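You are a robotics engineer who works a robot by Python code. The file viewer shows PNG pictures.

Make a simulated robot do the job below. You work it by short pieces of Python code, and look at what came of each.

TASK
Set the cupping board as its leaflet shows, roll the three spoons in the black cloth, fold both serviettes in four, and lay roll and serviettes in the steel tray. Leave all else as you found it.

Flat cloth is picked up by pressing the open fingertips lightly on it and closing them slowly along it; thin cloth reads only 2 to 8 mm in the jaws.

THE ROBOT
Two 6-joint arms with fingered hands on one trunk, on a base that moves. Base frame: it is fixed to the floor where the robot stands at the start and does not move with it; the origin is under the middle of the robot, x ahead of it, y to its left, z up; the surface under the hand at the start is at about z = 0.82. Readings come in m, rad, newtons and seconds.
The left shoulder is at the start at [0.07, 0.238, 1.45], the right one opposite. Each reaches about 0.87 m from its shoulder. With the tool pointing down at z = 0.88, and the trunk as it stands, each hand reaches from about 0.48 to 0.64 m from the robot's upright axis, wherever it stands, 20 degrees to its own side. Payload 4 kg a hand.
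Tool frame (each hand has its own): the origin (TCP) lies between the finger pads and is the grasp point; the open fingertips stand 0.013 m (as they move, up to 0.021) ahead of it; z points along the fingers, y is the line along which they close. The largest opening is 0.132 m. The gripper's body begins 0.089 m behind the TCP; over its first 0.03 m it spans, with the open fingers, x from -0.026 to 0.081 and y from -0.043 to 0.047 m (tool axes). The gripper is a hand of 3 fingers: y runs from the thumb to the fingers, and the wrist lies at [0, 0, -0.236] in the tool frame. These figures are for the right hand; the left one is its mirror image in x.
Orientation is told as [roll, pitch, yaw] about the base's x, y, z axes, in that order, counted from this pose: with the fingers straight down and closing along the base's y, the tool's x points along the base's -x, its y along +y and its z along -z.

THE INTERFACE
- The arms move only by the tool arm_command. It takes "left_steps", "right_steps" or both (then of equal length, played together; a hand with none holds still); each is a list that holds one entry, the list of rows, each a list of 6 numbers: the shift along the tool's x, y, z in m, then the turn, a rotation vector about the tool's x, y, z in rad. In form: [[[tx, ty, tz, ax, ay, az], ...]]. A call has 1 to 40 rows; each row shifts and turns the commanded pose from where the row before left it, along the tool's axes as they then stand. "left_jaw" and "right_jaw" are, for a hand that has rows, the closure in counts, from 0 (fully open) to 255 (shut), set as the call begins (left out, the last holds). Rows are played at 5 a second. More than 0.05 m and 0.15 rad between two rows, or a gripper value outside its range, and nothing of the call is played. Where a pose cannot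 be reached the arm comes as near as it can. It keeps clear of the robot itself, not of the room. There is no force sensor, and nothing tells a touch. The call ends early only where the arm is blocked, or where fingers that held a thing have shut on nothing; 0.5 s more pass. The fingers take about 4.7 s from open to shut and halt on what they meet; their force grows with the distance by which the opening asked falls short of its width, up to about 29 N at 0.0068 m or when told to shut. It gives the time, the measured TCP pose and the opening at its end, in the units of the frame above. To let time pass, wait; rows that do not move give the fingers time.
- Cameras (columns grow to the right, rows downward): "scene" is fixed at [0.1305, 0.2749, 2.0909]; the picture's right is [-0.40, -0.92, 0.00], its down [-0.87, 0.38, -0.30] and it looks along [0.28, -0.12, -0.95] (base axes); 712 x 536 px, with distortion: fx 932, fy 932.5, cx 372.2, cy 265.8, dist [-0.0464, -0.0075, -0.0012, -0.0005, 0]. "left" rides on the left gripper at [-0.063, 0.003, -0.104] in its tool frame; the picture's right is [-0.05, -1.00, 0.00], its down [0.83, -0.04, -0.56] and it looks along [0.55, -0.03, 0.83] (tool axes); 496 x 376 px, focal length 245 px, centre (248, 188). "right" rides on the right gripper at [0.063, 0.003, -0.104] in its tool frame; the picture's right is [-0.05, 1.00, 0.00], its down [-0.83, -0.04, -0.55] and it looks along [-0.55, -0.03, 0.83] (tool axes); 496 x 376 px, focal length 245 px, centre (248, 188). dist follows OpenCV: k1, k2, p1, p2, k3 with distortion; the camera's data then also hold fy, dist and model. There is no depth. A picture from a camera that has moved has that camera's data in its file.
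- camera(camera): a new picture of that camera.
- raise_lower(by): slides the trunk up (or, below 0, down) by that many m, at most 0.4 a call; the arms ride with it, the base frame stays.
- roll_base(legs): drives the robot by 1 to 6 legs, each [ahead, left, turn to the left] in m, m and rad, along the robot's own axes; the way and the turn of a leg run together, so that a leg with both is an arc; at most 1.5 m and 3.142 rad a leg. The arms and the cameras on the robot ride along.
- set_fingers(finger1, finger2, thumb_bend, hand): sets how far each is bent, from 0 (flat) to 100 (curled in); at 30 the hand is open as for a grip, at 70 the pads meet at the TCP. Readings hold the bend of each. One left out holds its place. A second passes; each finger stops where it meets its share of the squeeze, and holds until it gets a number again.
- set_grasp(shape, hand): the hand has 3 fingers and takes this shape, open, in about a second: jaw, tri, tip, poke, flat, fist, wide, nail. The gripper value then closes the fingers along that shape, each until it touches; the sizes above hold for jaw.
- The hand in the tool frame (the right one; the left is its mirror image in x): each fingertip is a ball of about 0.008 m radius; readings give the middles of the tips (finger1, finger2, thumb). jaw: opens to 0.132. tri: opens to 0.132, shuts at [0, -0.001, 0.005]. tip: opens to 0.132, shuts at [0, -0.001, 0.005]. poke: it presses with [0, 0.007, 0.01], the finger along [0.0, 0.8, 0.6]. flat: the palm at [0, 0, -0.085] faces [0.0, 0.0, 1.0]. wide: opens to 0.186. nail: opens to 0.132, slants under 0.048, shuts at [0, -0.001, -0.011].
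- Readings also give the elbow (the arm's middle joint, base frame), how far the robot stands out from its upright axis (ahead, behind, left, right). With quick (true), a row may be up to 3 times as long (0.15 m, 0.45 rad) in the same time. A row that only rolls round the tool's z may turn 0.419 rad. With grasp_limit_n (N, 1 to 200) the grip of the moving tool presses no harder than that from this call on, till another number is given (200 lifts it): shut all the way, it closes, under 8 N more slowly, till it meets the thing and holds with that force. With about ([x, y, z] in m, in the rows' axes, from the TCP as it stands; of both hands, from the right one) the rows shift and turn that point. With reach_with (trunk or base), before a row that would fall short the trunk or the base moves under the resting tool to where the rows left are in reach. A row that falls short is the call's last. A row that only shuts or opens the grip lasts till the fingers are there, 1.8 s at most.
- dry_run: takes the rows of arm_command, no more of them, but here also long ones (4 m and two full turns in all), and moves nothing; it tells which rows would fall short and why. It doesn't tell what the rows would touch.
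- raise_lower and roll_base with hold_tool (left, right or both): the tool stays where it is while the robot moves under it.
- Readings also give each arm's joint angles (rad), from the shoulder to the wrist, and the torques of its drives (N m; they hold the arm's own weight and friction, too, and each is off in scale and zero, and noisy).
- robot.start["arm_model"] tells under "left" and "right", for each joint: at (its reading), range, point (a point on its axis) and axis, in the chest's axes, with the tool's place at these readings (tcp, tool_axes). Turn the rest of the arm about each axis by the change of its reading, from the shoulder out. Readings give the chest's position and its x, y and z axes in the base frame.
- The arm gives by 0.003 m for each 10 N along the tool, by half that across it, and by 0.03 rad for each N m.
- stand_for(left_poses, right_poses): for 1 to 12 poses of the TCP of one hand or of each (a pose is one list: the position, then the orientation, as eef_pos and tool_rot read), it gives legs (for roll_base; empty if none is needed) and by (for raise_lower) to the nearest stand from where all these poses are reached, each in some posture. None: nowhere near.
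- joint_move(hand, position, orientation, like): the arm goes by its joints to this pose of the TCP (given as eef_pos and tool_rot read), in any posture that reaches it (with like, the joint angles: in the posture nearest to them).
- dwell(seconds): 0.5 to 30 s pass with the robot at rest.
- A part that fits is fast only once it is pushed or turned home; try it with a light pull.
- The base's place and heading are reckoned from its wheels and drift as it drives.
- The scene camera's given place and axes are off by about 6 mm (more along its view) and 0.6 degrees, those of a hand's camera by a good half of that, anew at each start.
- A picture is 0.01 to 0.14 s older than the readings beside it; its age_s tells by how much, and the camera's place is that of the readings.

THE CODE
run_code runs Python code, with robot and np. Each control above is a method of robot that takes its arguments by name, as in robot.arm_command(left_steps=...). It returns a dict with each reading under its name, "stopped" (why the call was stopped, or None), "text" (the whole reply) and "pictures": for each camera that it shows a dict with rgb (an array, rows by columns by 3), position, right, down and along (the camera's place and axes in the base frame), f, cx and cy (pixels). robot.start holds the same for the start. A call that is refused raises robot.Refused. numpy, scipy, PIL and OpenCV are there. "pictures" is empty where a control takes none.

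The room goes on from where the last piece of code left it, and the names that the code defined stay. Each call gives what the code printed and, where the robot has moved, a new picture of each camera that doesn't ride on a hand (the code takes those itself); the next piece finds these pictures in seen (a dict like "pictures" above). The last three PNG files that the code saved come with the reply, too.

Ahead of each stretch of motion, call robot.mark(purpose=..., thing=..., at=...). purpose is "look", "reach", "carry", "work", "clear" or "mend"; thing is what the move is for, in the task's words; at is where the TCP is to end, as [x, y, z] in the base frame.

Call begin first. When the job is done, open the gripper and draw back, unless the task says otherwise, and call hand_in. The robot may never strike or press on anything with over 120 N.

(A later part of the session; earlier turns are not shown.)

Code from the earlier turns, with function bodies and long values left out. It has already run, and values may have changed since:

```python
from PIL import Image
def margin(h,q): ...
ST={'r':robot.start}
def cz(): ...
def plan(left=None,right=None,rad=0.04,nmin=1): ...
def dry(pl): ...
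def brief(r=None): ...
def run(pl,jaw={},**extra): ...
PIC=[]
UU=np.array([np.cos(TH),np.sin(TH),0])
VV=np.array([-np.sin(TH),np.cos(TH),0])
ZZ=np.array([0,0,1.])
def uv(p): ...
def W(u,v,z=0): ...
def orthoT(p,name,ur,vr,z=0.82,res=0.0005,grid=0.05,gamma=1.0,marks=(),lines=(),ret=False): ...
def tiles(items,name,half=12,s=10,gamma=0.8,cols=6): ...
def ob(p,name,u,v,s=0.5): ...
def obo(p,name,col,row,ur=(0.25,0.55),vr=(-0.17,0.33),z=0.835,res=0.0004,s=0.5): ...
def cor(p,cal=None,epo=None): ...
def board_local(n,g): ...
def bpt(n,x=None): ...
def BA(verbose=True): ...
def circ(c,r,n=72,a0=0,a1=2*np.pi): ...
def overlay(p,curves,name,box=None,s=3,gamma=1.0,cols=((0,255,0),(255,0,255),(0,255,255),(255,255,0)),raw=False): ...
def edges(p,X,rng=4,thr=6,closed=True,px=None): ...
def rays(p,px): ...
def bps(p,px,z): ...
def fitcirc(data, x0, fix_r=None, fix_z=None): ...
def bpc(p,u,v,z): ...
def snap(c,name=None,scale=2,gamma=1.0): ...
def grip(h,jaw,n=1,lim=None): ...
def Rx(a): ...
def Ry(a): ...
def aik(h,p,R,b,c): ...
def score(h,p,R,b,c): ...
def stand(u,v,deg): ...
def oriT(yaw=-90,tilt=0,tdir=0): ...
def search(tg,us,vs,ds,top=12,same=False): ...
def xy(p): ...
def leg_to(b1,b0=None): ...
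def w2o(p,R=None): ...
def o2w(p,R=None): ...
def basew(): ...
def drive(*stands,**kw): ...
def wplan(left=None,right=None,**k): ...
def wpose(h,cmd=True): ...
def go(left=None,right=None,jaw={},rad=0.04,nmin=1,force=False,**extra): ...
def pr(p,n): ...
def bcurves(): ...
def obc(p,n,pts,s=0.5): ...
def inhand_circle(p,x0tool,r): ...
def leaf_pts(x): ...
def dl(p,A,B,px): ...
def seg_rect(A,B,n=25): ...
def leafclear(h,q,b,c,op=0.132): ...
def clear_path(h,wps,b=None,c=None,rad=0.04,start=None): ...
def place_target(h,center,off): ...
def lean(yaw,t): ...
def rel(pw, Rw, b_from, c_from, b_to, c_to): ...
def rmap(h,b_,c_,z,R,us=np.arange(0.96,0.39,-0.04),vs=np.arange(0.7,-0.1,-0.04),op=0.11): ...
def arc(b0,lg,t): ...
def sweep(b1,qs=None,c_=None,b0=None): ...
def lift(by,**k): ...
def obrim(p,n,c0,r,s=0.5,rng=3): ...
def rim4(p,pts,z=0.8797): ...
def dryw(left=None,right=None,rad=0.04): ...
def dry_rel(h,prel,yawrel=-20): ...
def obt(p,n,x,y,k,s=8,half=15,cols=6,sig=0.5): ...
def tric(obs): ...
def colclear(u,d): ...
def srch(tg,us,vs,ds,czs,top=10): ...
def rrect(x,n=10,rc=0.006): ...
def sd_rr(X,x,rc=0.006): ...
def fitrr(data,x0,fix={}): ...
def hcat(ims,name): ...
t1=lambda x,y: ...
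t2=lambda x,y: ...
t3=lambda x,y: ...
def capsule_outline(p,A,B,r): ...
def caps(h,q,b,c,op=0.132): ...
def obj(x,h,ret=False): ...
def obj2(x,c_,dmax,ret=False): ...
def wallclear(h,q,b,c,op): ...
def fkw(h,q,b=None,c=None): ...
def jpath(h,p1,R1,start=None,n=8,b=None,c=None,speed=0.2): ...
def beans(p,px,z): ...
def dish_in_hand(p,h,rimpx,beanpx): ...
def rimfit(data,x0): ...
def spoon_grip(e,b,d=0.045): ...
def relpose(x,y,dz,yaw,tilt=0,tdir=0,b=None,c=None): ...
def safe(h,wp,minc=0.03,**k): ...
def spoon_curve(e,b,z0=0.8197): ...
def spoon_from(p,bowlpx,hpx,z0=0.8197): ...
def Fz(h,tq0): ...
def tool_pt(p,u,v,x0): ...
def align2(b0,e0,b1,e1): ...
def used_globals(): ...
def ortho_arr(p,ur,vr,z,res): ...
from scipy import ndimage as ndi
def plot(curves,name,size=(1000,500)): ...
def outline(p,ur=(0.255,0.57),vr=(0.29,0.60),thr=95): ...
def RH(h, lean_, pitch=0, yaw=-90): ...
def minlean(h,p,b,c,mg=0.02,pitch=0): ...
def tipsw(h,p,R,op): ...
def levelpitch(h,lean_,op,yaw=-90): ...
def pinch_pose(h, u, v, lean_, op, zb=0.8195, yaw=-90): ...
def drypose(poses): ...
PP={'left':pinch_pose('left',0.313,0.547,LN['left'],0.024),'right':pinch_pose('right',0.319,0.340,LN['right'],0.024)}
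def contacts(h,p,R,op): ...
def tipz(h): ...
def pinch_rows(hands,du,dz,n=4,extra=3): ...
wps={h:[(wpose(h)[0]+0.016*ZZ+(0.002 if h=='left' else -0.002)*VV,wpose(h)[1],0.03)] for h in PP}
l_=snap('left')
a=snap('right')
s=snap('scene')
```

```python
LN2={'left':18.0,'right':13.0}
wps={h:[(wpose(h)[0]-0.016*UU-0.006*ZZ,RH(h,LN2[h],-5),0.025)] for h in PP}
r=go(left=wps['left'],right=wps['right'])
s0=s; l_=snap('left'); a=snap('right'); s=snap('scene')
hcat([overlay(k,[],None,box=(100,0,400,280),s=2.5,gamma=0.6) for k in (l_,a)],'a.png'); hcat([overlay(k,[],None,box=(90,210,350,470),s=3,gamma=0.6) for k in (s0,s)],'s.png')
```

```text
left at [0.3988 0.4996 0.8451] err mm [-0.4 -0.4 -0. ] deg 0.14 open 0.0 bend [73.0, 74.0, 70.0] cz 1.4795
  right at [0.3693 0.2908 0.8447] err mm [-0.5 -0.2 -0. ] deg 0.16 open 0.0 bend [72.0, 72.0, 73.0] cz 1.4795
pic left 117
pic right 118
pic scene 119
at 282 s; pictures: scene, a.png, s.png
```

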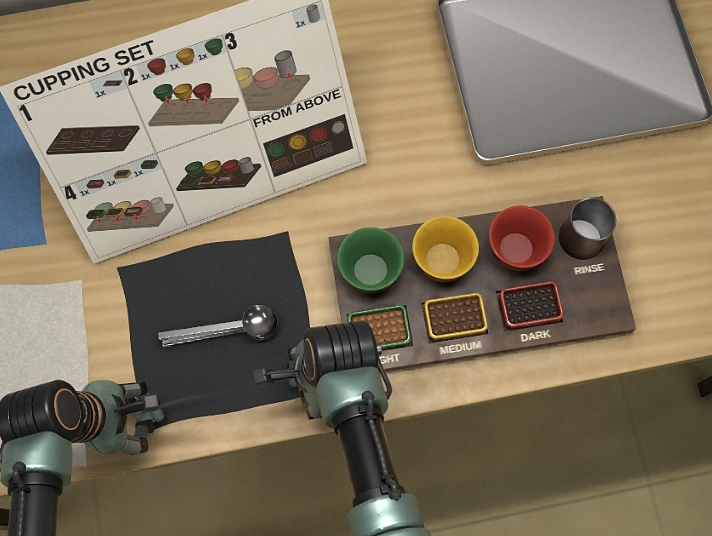

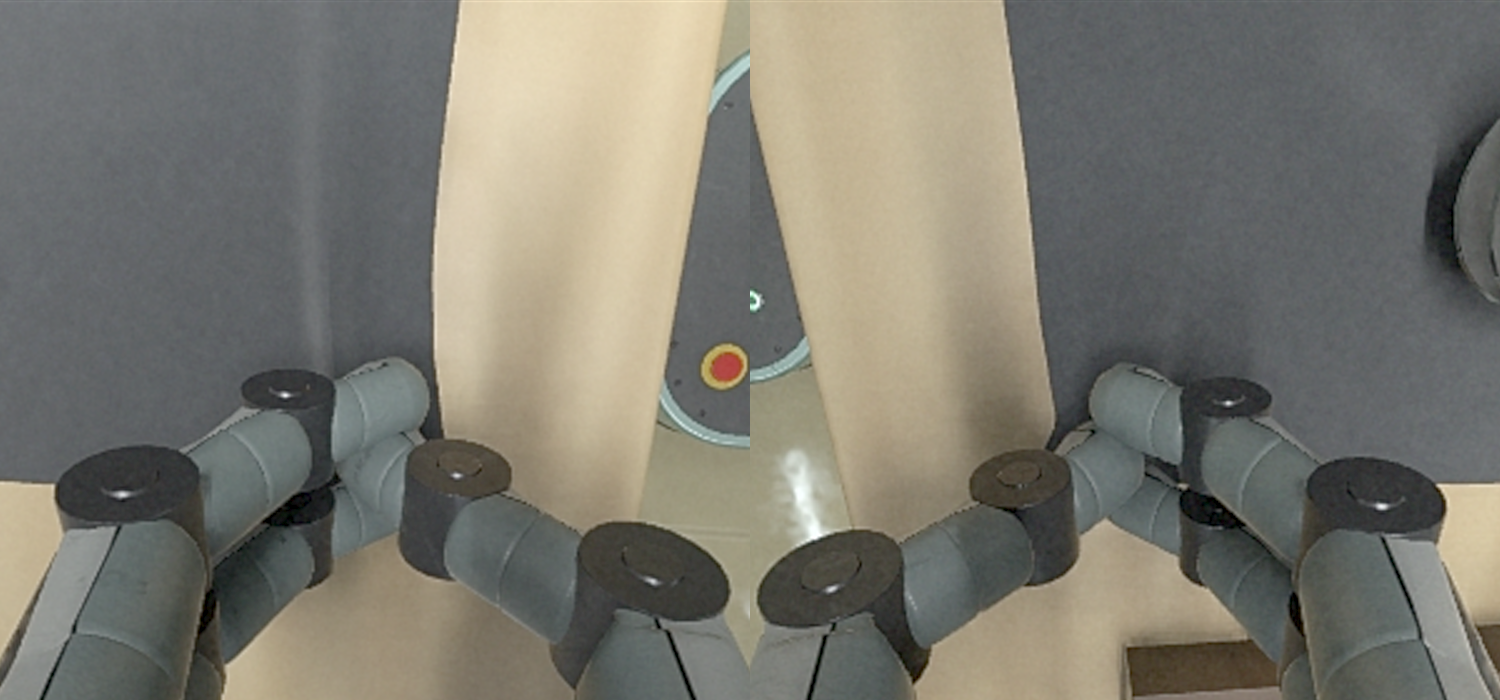

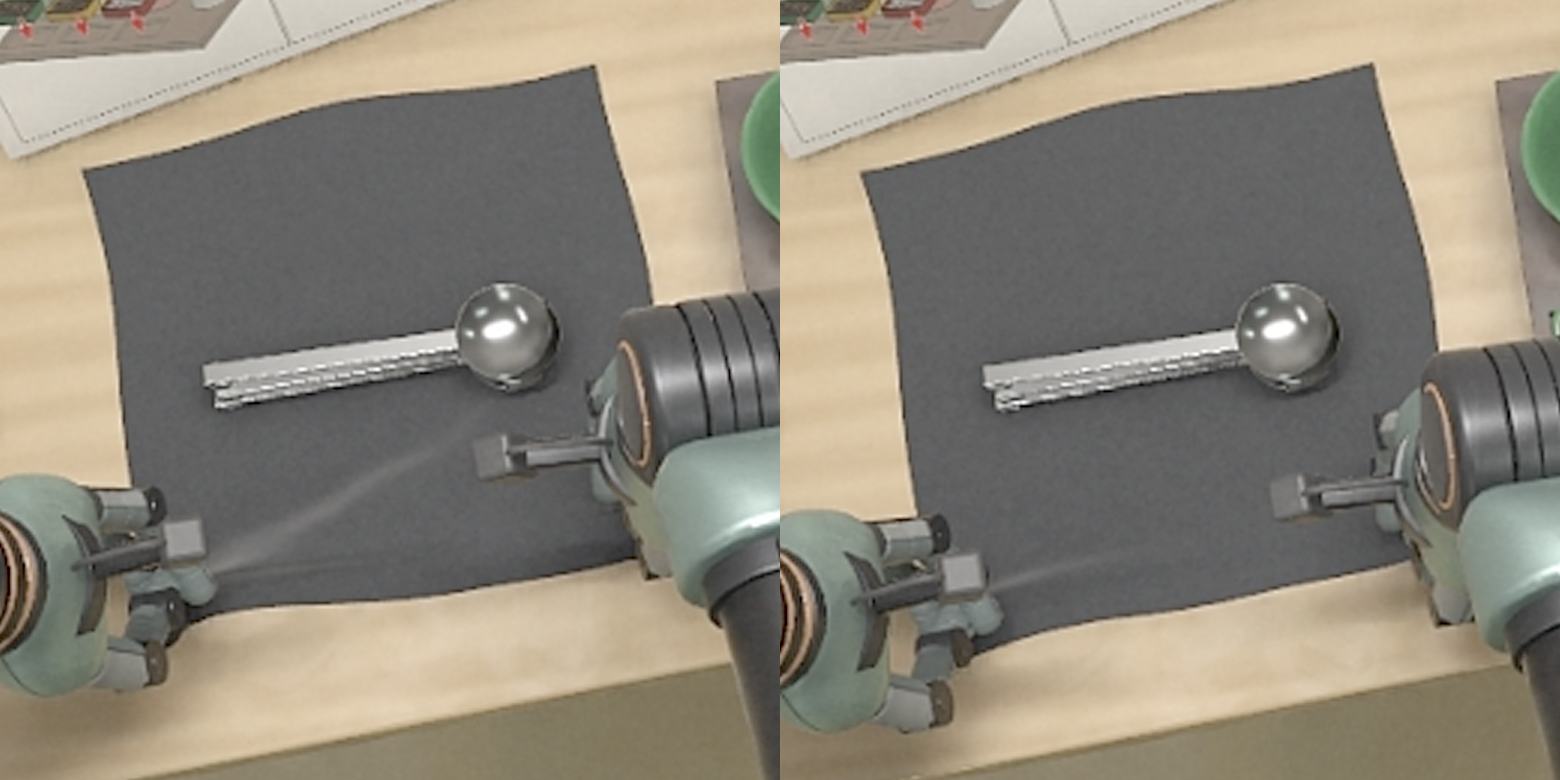

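```python
i1=orthoT(cor(l_),None,(0.225,0.35),(0.48,0.60),z=0.8205,res=0.00018,grid=0.01,gamma=0.6)
i2=orthoT(cor(a),None,(0.225,0.35),(0.29,0.41),z=0.8205,res=0.00018,grid=0.01,gamma=0.6)
hcat([i1,i2],'o.png')
i1=orthoT(cor(PIC[106]),None,(0.225,0.35),(0.48,0.60),z=0.8195,res=0.00018,grid=0.01,gamma=0.6)
i2=orthoT(cor(PIC[107]),None,(0.225,0.35),(0.29,0.41),z=0.8195,res=0.00018,grid=0.01,gamma=0.6)
hcat([i1,i2],'o2.png')
orthoT(cor(s),'o3.png',(0.225,0.57),(0.28,0.62),z=0.8205,res=0.0004,grid=0.02,gamma=0.7)
```

```text
at 282 s; pictures: o.png, o2.png, o3.png
```

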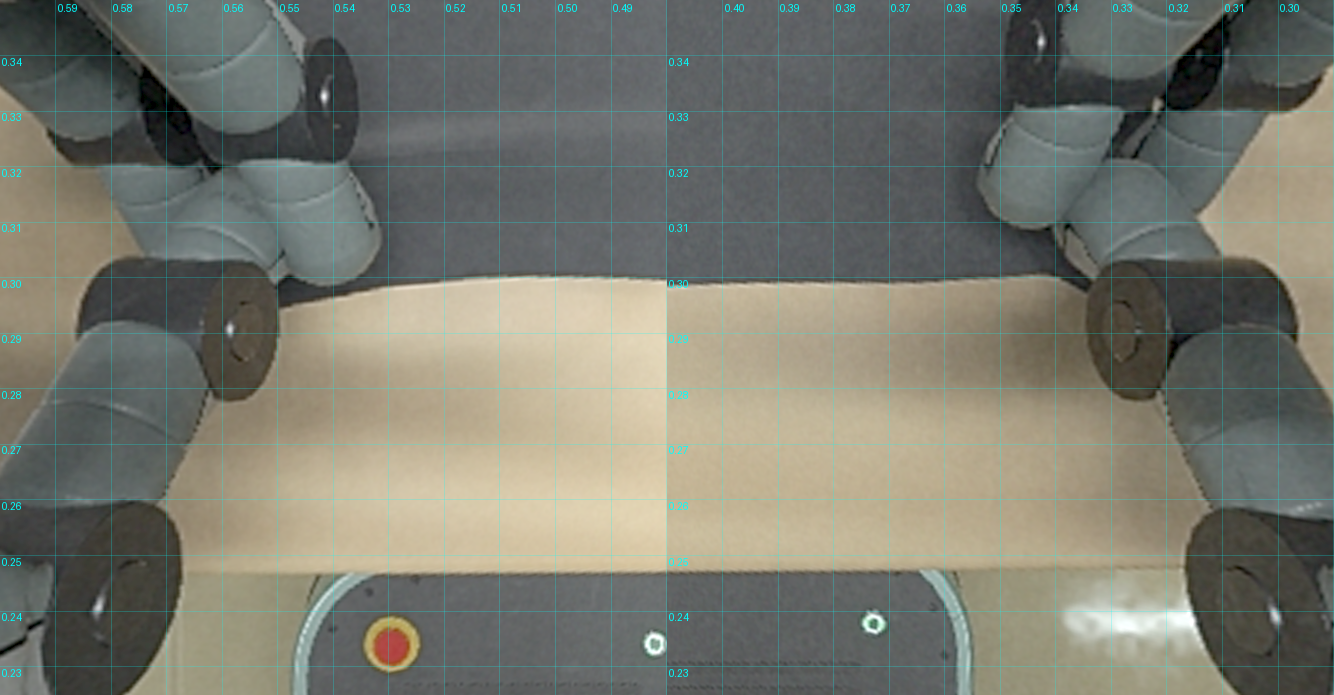

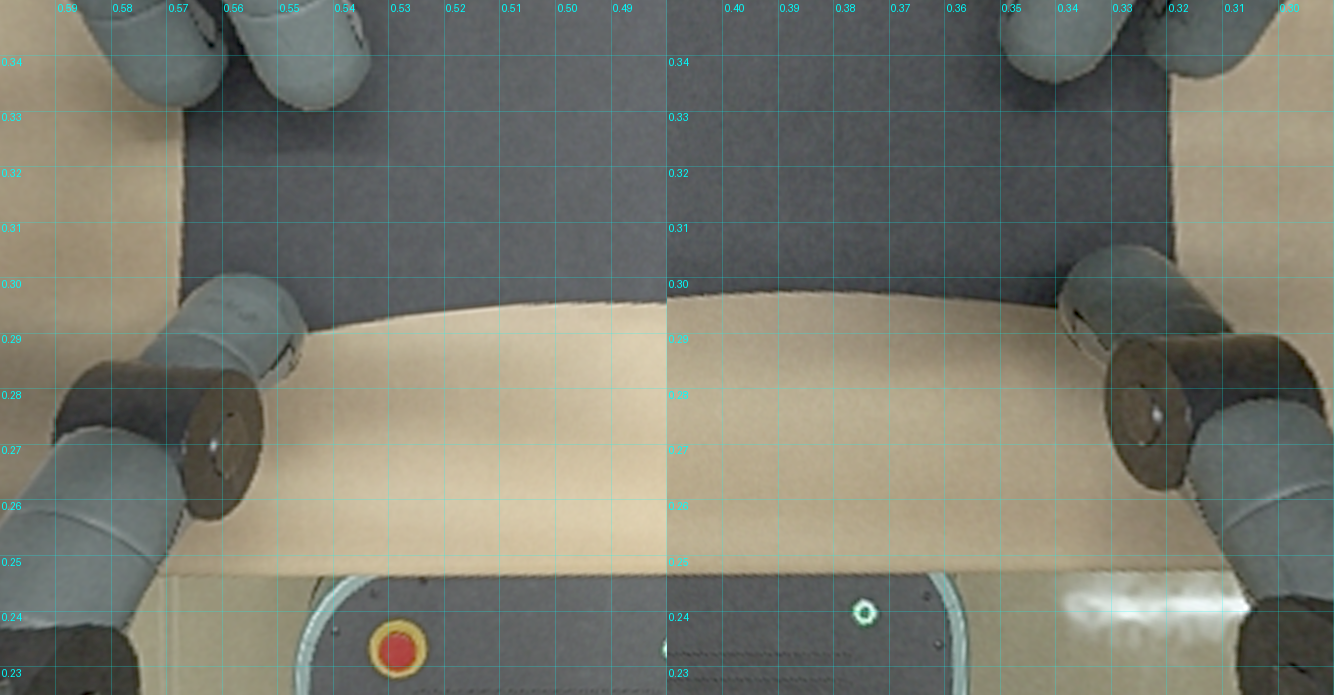

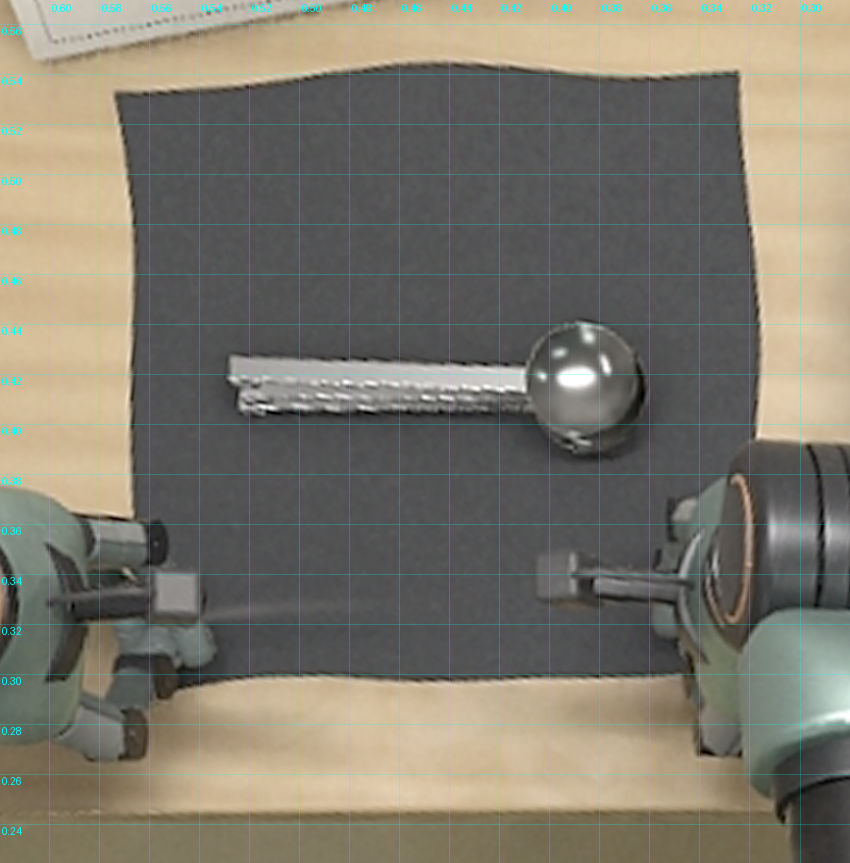

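```python
def fpose(h,F,lean_,pitch,op,which='outer',yaw=-90):
    R=RH(h,lean_,pitch,yaw); T=tipsw(h,np.zeros(3),R,op); i={'outer':1,'inner':0,'thumb':2}[which]
    return F-T[i],R
def needlean(h,fn,q2min=-0.14,b=None,c=None):
    b=basew() if b is None else np.array(b); c=c or cz()
    for l in np.arange(0,45,0.5):
        p,R=fn(l); q=aik(h,p,R,b,c)
        if q is not None and q[1]>=q2min and np.delete(margin(h,q),1).min()>0.03: return l,q
    return None,None
VF={'left':0.556,'right':0.331}
for h in VF:
    for u,pi in ((0.325,0),(0.285,0),(0.265,-25),(0.252,-50),(0.252,-60),(0.30,-25),(0.35,0),(0.365,0),(0.36,10)):
        z=0.8315 if u<0.33 and not(u==0.30) else 0.875
        l,q=needlean(h,lambda l:fpose(h,W(u,VF[h],z),l,pi,0.034 if z<0.85 else 0.0),q2min=-0.14 if pi>-20 else -0.11)
        if l is None: print(h,u,pi,None); continue
        ok,t=drypose({h:[fpose(h,W(u,VF[h],z),l,pi,0.034 if z<0.85 else 0.0)]})
        print(h,u,pi,l,q.round(2),ok or t[:120])
```

```text
left 0.325 0 18.0 [ 0.32 -0.14  0.    0.94  0.19 -1.25 -0.02] True
left 0.285 0 19.5 [ 0.16 -0.14  0.    1.14  0.21 -1.31 -0.04] True
left 0.265 -25 25.0 [-0.15 -0.11  0.    1.37  0.47 -0.86 -0.38] True
left 0.252 -50 23.5 [-0.28 -0.11  0.    1.22  1.28 -0.38 -1.36] True
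left 0.252 -60 22.0 [-0.24 -0.11  0.    1.04  2.07 -0.41 -2.22] True
left 0.3 -25 25.5 [-0.06 -0.11  0.    1.44  0.42 -1.01 -0.29] True
left 0.35 0 17.5 [ 0.43 -0.14  0.    0.92  0.18 -1.34  0.01] True
left 0.365 0 17.0 [ 0.5  -0.14  0.    0.81  0.18 -1.3   0.01] True
left 0.36 10 14.5 [ 0.81 -0.14  0.    0.27  0.18 -1.24  0.05] True
right 0.325 0 13.0 [ 0.3  -0.14  0.    0.97  0.1  -1.27  0.02] True
right 0.285 0 15.0 [ 0.15 -0.14  0.    1.17  0.13 -1.33 -0.01] True
right 0.265 -25 20.5 [-0.18 -0.11  0.    1.41  0.36 -0.85 -0.3 ] True
right 0.252 -50 19.0 [-0.3  -0.11  0.    1.26  1.19 -0.31 -1.28] True
right 0.252 -60 18.0 [-0.26 -0.11  0.    1.07  2.19 -0.35 -2.32] True
right 0.3 -25 21.0 [-0.08 -0.11  0.    1.48  0.32 -1.01 -0.23] True
right 0.35 0 13.0 [ 0.42 -0.14  0.    0.95  0.1  -1.36  0.04] True
right 0.365 0 12.0 [ 0.49 -0.14  0.    0.85  0.09 -1.33  0.05] True
right 0.36 10 9.5 [ 0.75 -0.14  0.    0.39  0.09 -1.3   0.09] True
at 282 s; pictures: scene
```

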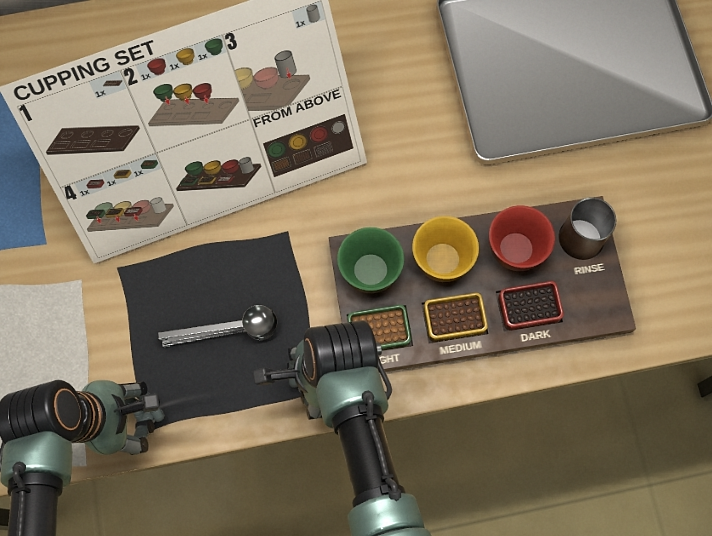

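```python
OP=0.034; ZF=0.8300
L0_={'left':18.5,'right':13.5}; L1_={'left':21,'right':16.5}; L2_={'left':25,'right':20.5}
F0={'left':W(0.323,0.556,ZF),'right':W(0.329,0.331,ZF)}
robot.mark(purpose='mend',thing='black cloth',at=fpose('right',F0['right'],13.5,0,OP)[0].tolist())
wps={h:[(*fpose(h,F0[h]+0.014*ZZ,L0_[h],0,OP),0.03)] for h in F0}
r=go(left=wps['left'],right=wps['right'],jaw={'left':189,'right':189},nmin=6)
wps={h:[(*fpose(h,F0[h]+0.004*ZZ,L0_[h],0,OP),0.03),(*fpose(h,F0[h],L0_[h],0,OP),0.012)] for h in F0}
r=go(left=wps['left'],right=wps['right'],rad=0.002)
for h in F0: print(h,tipz(h))
l_=snap('left'); a=snap('right')
hcat([overlay(k,[],None,box=(100,0,400,280),s=2.5,gamma=0.6) for k in (l_,a)],'a.png')
```

```text
left at [0.3899 0.4987 0.8527] err mm [ 0.  -0.1  0.2] deg 0.26 open 0.0361 bend [59.0, 59.0, 59.0] cz 1.4794
  right at [0.3612 0.296  0.8518] err mm [-0.3  0.   0.1] deg 0.24 open 0.0356 bend [59.0, 60.0, 59.0] cz 1.4794
  left at [0.3903 0.4983 0.8394] err mm [ 0.4 -0.5  0.9] deg 0.31 open 0.0334 bend [59.0, 60.0, 60.0] cz 1.4795
  right at [0.3614 0.2957 0.8381] err mm [-0.1 -0.3  0.4] deg 0.28 open 0.0356 bend [60.0, 60.0, 59.0] cz 1.4795
left [[0.3247, 0.5332, 0.8296], [0.3237, 0.5559, 0.8228], [0.2724, 0.5446, 0.8274]]
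right [[0.3292, 0.3544, 0.8282], [0.3291, 0.3308, 0.8217], [0.2773, 0.3423, 0.8264]]
pic left 120
pic right 121
at 285 s; pictures: scene, a.png
```

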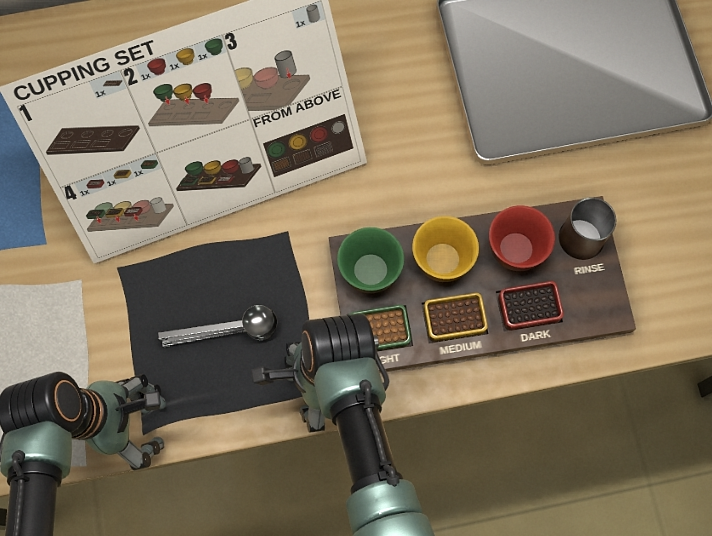

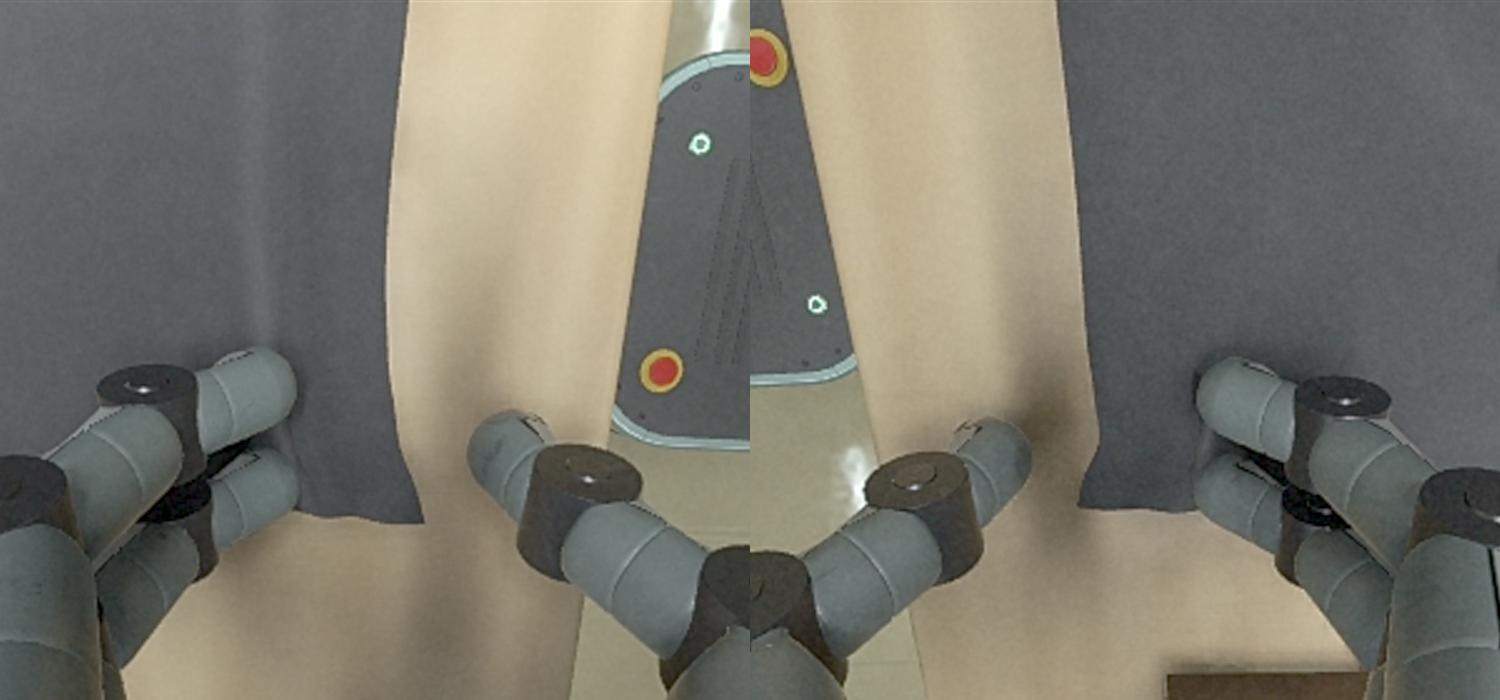

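```python
i1=orthoT(cor(l_),None,(0.27,0.35),(0.50,0.58),z=0.8205,res=0.00011,grid=0.01,gamma=0.5)
i2=orthoT(cor(a),None,(0.27,0.35),(0.305,0.385),z=0.8205,res=0.00011,grid=0.01,gamma=0.5)
im=hcat([i1,i2],'o.png')
from PIL import ImageOps
im=Image.open('o.png').convert('L'); arr=np.array(im).astype(float); arr=np.clip((ndi.gaussian_filter(arr,2)-70)/(150-70),0,1); Image.fromarray((arr*255).astype(np.uint8)).save('o2.png')
```

```text
at 285 s; pictures: o.png, o2.png
```

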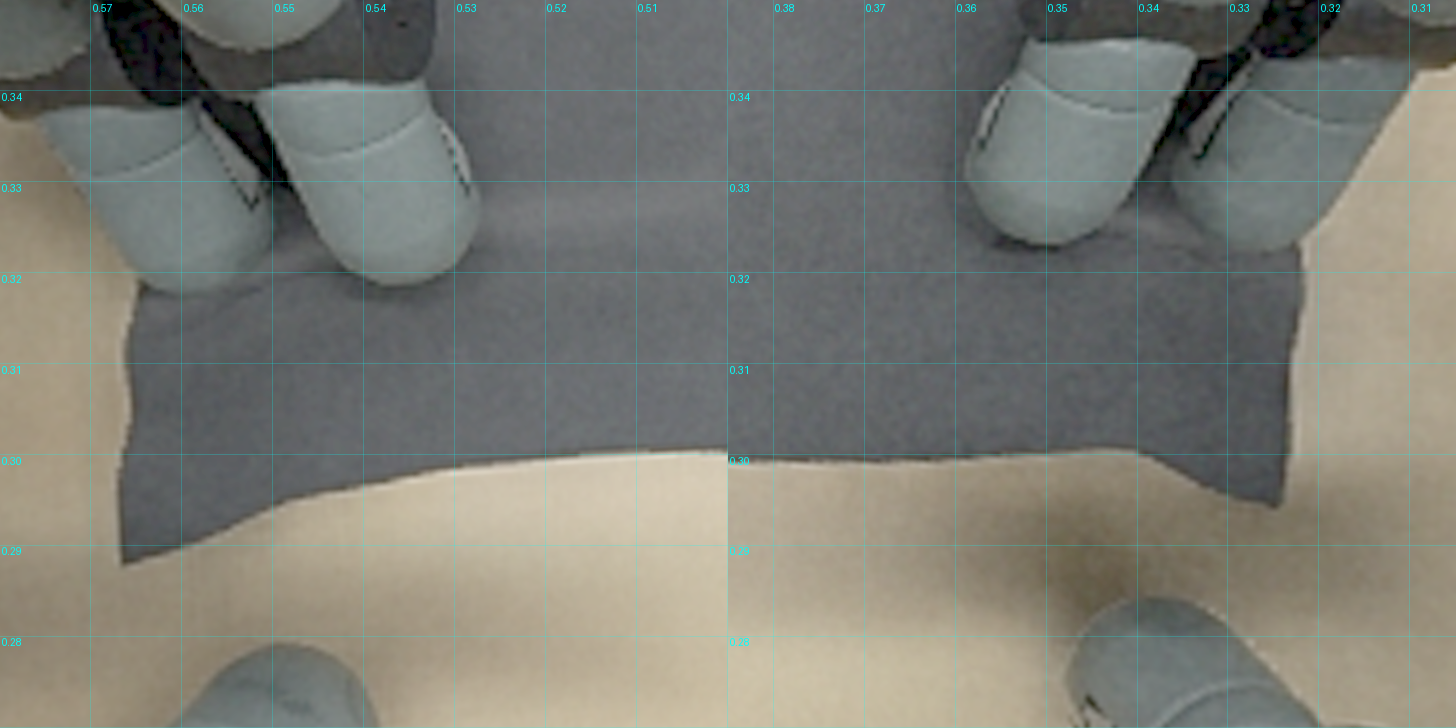

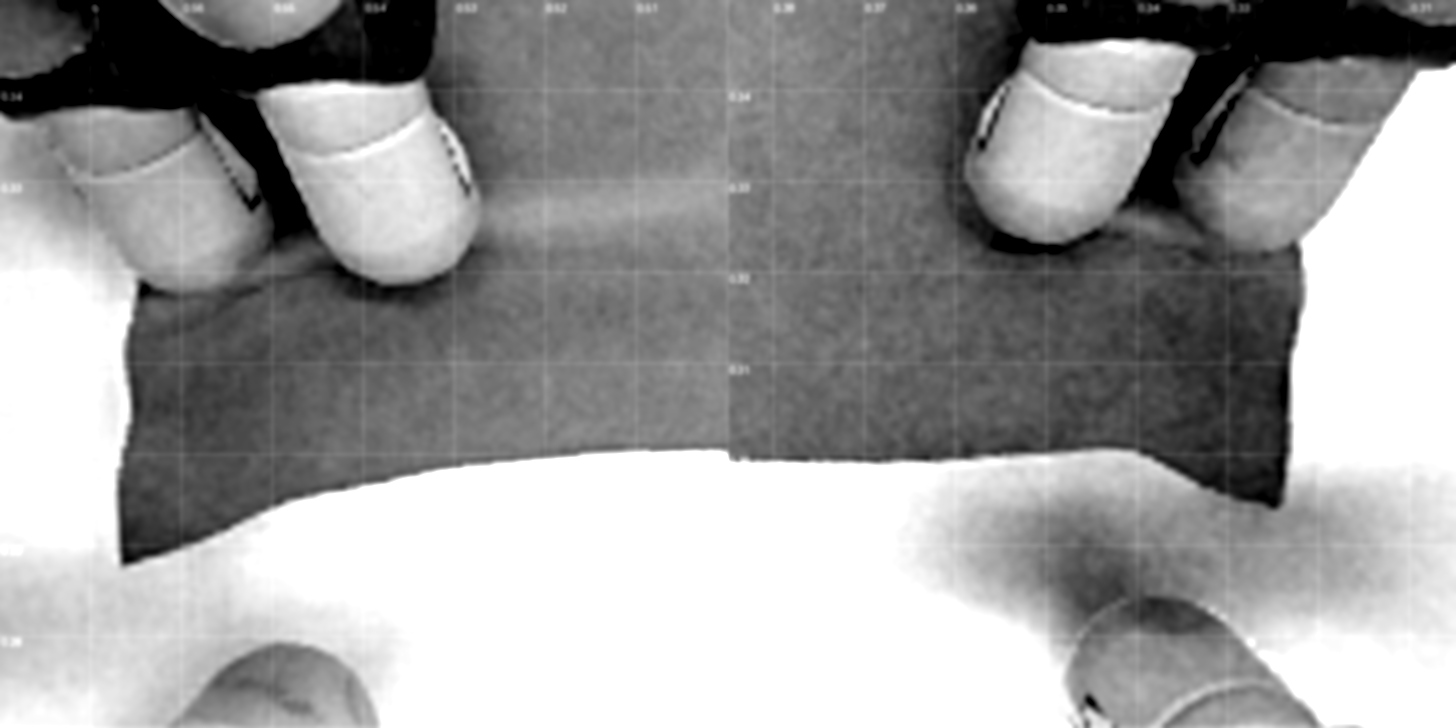

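```python
def tipsw(h,p,R,op):
    w=op/2+0.008; sx=1 if h=='right' else -1
    T=np.array([[0.012*sx,w,0.005],[-0.012*sx,w,0.005],[0,-w-0.001,0.0042]])
    return p+T@R.T
ZFh={'left':0.8293,'right':0.8283}; VF={'left':0.556,'right':0.331}
robot.mark(purpose='work',thing='black cloth',at=fpose('right',W(0.253,0.331,0.829),20.5,-25,OP)[0].tolist())
wps={}
for h in F0:
    u0=uv(F0[h])[0]; w=[(*fpose(h,W(u0,VF[h],ZFh[h]),L0_[h],0,OP),0.01)]
    for t in np.linspace(0,1,9)[1:]:
        u=u0+(0.2535-u0)*t; pi=-25*np.clip((t-0.5)/0.5,0,1); l=L0_[h]+(L2_[h]-L0_[h])*t
        w.append((*fpose(h,W(u,VF[h],ZFh[h]),l,pi,OP),0.03))
    wps[h]=w
    print(h,[(round(float(uv(tipsw(h,p,R,OP)[2])[0]),3),round(float(tipsw(h,p,R,OP)[2][2]),3),round(float(aik(h,p,R,basew(),cz())[1]),2)) for p,R,_ in w])
r=go(left=wps['left'],right=wps['right'],rad=0.001)
for h in F0: print(h,tipz(h))
l_=snap('left'); a=snap('right'); s=snap('scene')
hcat([overlay(k,[],None,box=(100,0,400,280),s=2.5,gamma=0.6) for k in (l_,a)],'a.png'); overlay(s,[],'s.png',box=(90,230,370,500),s=3.5,gamma=0.6)
```

```text
left [(0.272, 0.834, -0.13), (0.263, 0.834, -0.13), (0.255, 0.834, -0.13), (0.246, 0.834, -0.12), (0.237, 0.834, -0.12), (0.228, 0.829, -0.12), (0.22, 0.824, -0.12), (0.212, 0.818, -0.11), (0.205, 0.813, -0.11)]
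right [(0.278, 0.832, -0.13), (0.269, 0.832, -0.13), (0.259, 0.832, -0.12), (0.25, 0.832, -0.12), (0.24, 0.833, -0.12), (0.231, 0.827, -0.12), (0.222, 0.822, -0.12), (0.213, 0.816, -0.11), (0.205, 0.811, -0.11)]
  left at [0.3192 0.5119 0.8285] err mm [-0.6  0.2  1.1] deg 0.13 open 0.0332 bend [59.0, 60.0, 60.0] cz 1.4795
  right at [0.2862 0.3074 0.8269] err mm [ 0.7 -0.5  1.1] deg 0.36 open 0.0354 bend [60.0, 60.0, 59.0] cz 1.4795
left [[0.2501, 0.5346, 0.8312], [0.2521, 0.5564, 0.8214], [0.2041, 0.5457, 0.8061]]
right [[0.2508, 0.3537, 0.8293], [0.2548, 0.3309, 0.821], [0.2052, 0.3415, 0.8044]]
pic left 122
pic right 123
pic scene 124
at 288 s; pictures: scene, a.png, s.png
```

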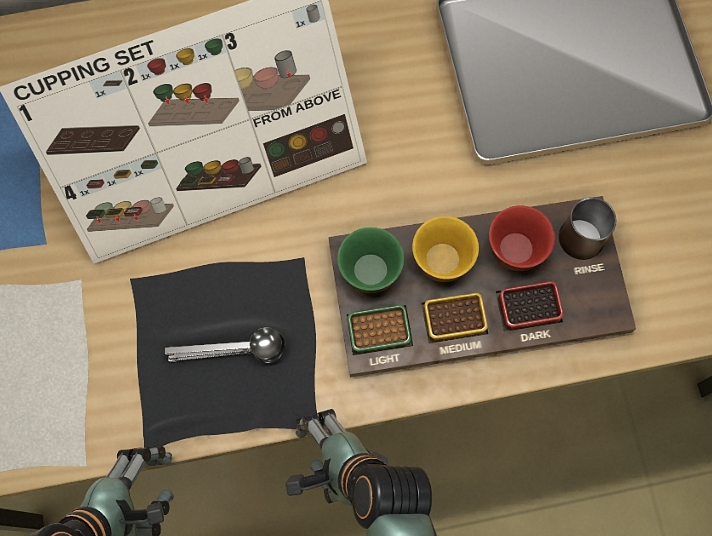

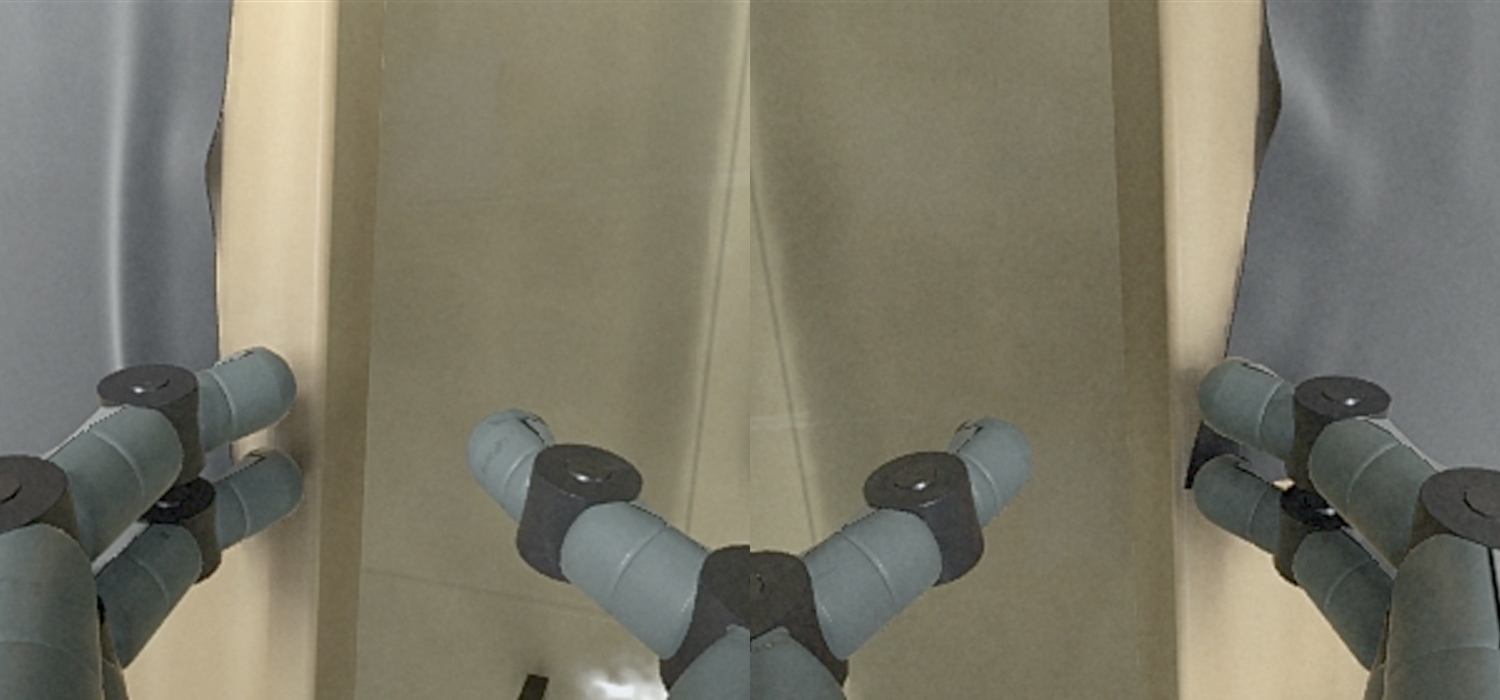

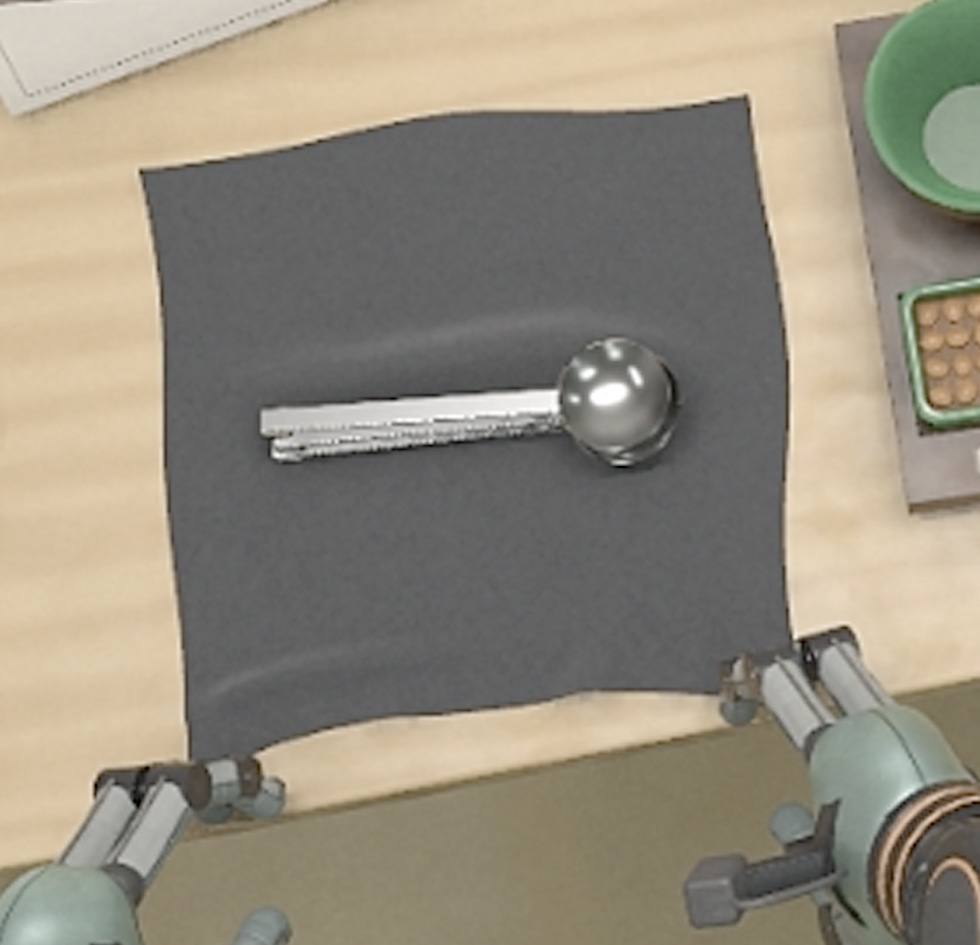

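```python
orthoT(cor(s),'o3.png',(0.225,0.53),(0.28,0.62),z=0.8205,res=0.0004,grid=0.02,gamma=0.7)
i1=orthoT(cor(l_),None,(0.235,0.34),(0.46,0.59),z=0.8205,res=0.00018,grid=0.01,gamma=0.6)
i2=orthoT(cor(a),None,(0.235,0.34),(0.30,0.43),z=0.8205,res=0.00018,grid=0.01,gamma=0.6)
hcat([i1,i2],'o.png')
hcat([overlay(k,[],None,s=1.5,gamma=0.6) for k in (l_,a)],'a.png')
```

```text
at 288 s; pictures: o3.png, o.png, a.png
```

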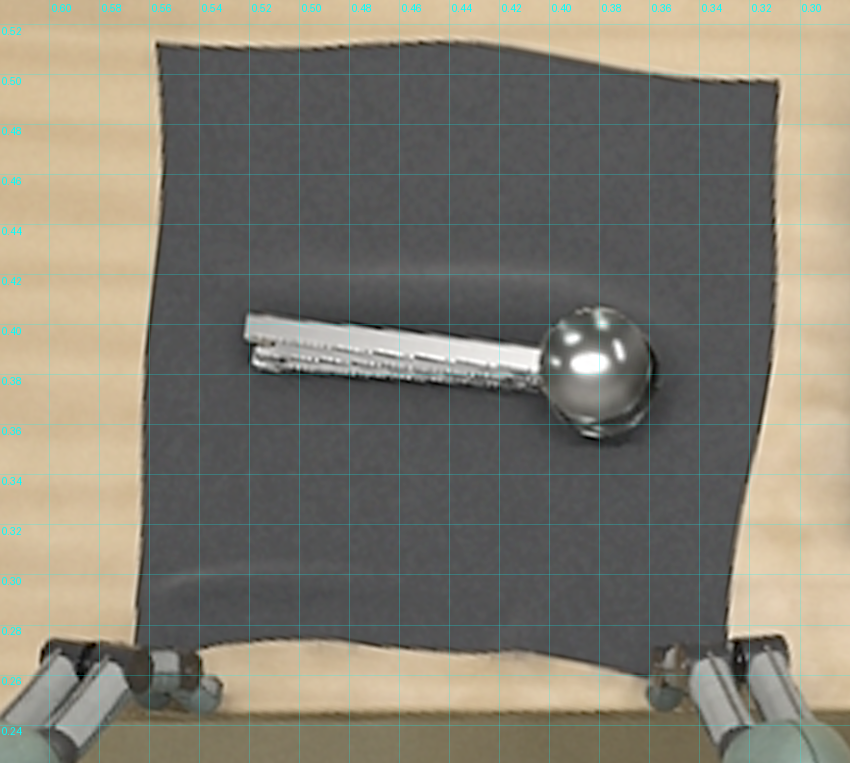

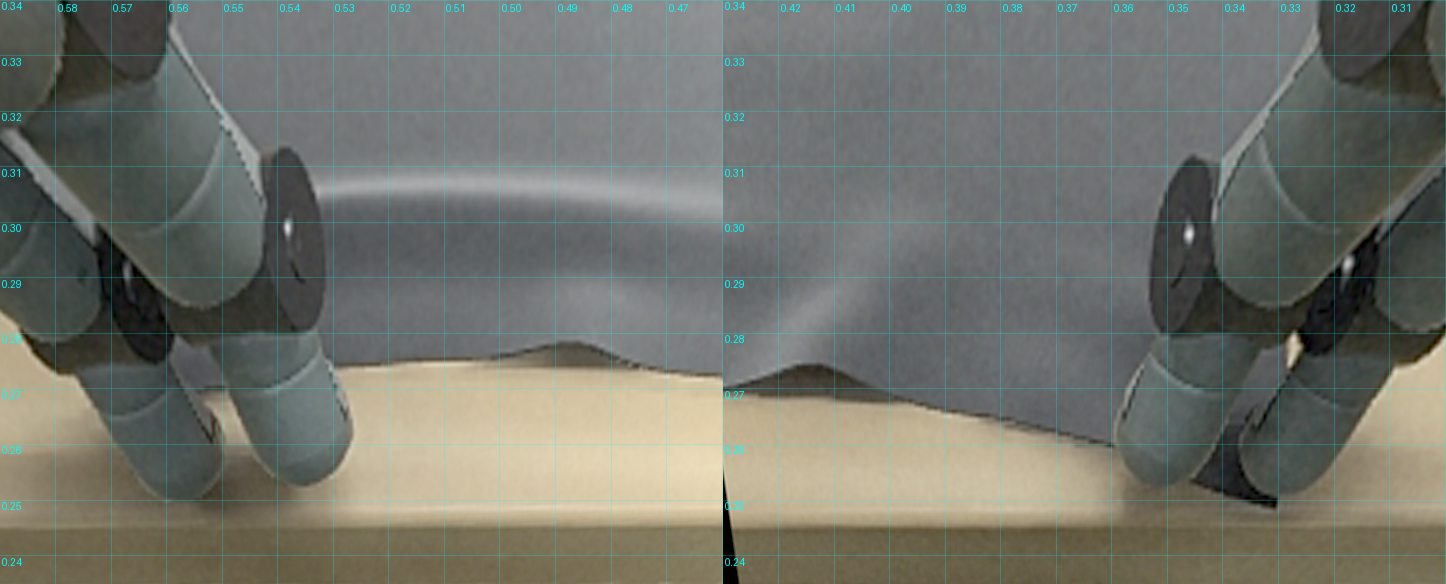

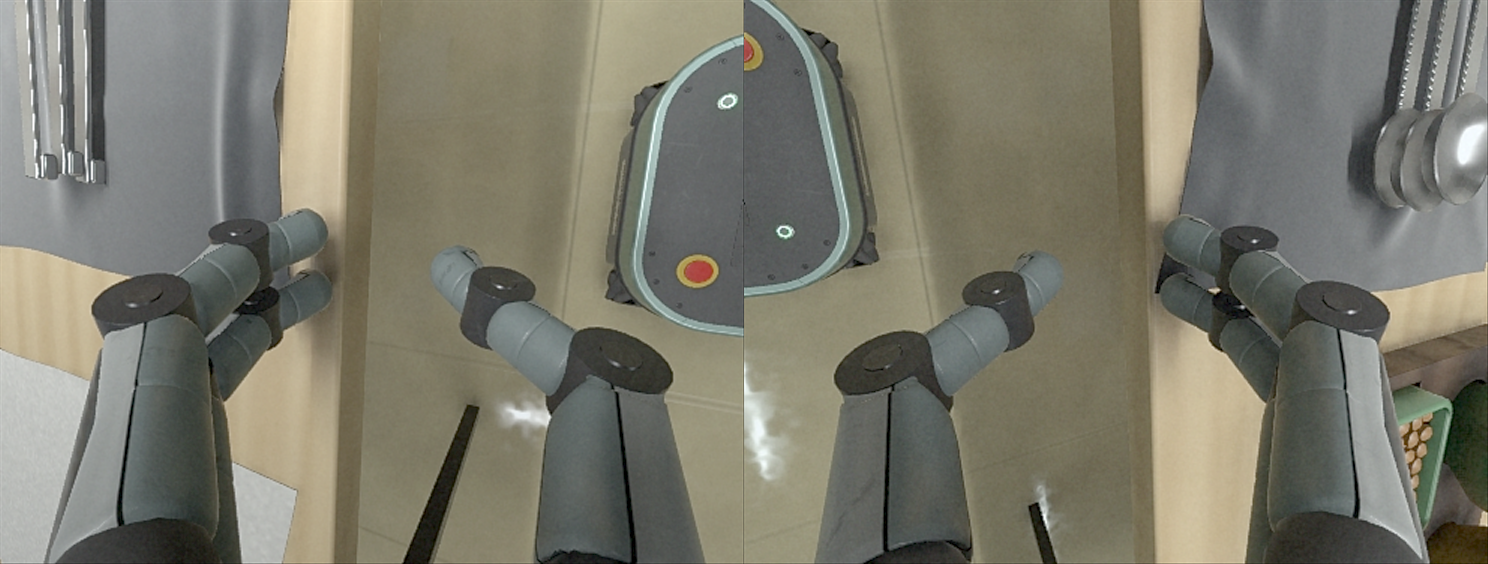

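```python
from scipy.optimize import brentq
UE=0.2468; ZT=0.8195
def edge_pose(h,op,lean_,vF,zf,tz=None,tx=None):
    # outer finger centre at height zf, thumb centre just beyond the table's edge
    D=op+0.017
    tz_=np.interp(D,[0.019,0.024,0.030,0.04],[-0.0035,-0.007,-0.0105,-0.012]) if tz is None else tz
    tx_=np.interp(D,[0.019,0.024],[-0.0115,-0.0125]) if tx is None else tx
    f=lambda pi:(lambda T:T[1,2]-T[2,2]-(zf-ZT-tz_))(tipsw(h,np.zeros(3),RH(h,lean_,pi),op))
    pi=brentq(f,-56,0) if f(-56)>0 else -56
    pi=max(pi,-50)
    R=RH(h,lean_,pi); T=tipsw(h,np.zeros(3),R,op)
    p=(UE+tx_-T[2]@UU)*UU+(vF-T[1]@VV)*VV+(zf-T[1,2])*ZZ
    return p,R,pi
LE={'left':25.0,'right':20.5}; VF={'left':0.551,'right':0.339}; ZFh={'left':0.8287,'right':0.8277}; OP0={'left':0.104,'right':0.072}
for h in LE:
    for op in (OP0[h],0.05,0.03,0.02,0.013,0.007,0.002):
        p,R,pi=edge_pose(h,op,LE[h],VF[h],ZFh[h]); T=tipsw(h,p,R,op)
        print(h,op,'pitch %.1f'%pi,np.c_[T@UU,T@VV,T[:,2]-ZT].round(4).tolist(),aik(h,p,R,basew(),cz()).round(2))
```

```text
left 0.104 pitch -12.8 [[0.3513, 0.5292, 0.0191], [0.3536, 0.551, 0.0092], [0.2343, 0.5405, -0.012]] [ 0.15 -0.1   0.    1.06  0.4  -1.04 -0.22]
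left 0.05 pitch -23.3 [[0.2941, 0.5292, 0.0185], [0.2981, 0.551, 0.0092], [0.2343, 0.5405, -0.012]] [-0.05 -0.11  0.    1.26  0.45 -0.87 -0.36]
left 0.03 pitch -33.6 [[0.271, 0.5292, 0.0176], [0.2766, 0.551, 0.0092], [0.2343, 0.5405, -0.012]] [-0.16 -0.11  0.    1.3   0.59 -0.67 -0.57]
left 0.02 pitch -42.5 [[0.2586, 0.5292, 0.0167], [0.2655, 0.551, 0.0092], [0.2343, 0.5405, -0.0116]] [-0.22 -0.11  0.    1.27  0.85 -0.51 -0.89]
left 0.013 pitch -50.0 [[0.2503, 0.5292, 0.0157], [0.258, 0.551, 0.0092], [0.2343, 0.5405, -0.0101]] [-0.24 -0.11  0.    1.21  1.24 -0.41 -1.32]
left 0.007 pitch -50.0 [[0.2464, 0.5292, 0.0157], [0.2542, 0.551, 0.0092], [0.2343, 0.5405, -0.0055]] [-0.25 -0.11  0.    1.23  1.23 -0.42 -1.3 ]
left 0.002 pitch -50.0 [[0.2442, 0.5292, 0.0157], [0.252, 0.551, 0.0092], [0.2353, 0.5405, -0.0016]] [-0.26 -0.11  0.    1.24  1.21 -0.42 -1.29]
right 0.072 pitch -16.3 [[0.3188, 0.3615, 0.0163], [0.3211, 0.339, 0.0082], [0.2343, 0.35, -0.012]] [ 0.03 -0.11  0.    1.22  0.3  -1.   -0.19]
right 0.05 pitch -21.7 [[0.2953, 0.3615, 0.016], [0.2984, 0.339, 0.0082], [0.2343, 0.35, -0.012]] [-0.06 -0.12  0.    1.29  0.32 -0.9  -0.25]
right 0.03 pitch -31.3 [[0.2727, 0.3615, 0.0154], [0.277, 0.339, 0.0082], [0.2343, 0.35, -0.012]] [-0.17 -0.12  0.    1.34  0.42 -0.69 -0.41]
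right 0.02 pitch -39.6 [[0.2606, 0.3615, 0.0147], [0.266, 0.339, 0.0082], [0.2343, 0.35, -0.0115]] [-0.24 -0.12  0.    1.33  0.6  -0.51 -0.63]
right 0.013 pitch -47.3 [[0.2521, 0.3615, 0.0139], [0.2583, 0.339, 0.0082], [0.2343, 0.35, -0.0105]] [-0.27 -0.12  0.    1.28  0.96 -0.37 -1.03]
right 0.007 pitch -50.0 [[0.2471, 0.3615, 0.0136], [0.2535, 0.339, 0.0082], [0.2343, 0.35, -0.007]] [-0.28 -0.11  0.    1.26  1.14 -0.34 -1.22]
right 0.002 pitch -50.0 [[0.2449, 0.3615, 0.0136], [0.2513, 0.339, 0.0082], [0.2353, 0.35, -0.0032]] [-0.29 -0.12  0.    1.28  1.12 -0.34 -1.21]
at 288 s; pictures: none, as the robot has not moved
```

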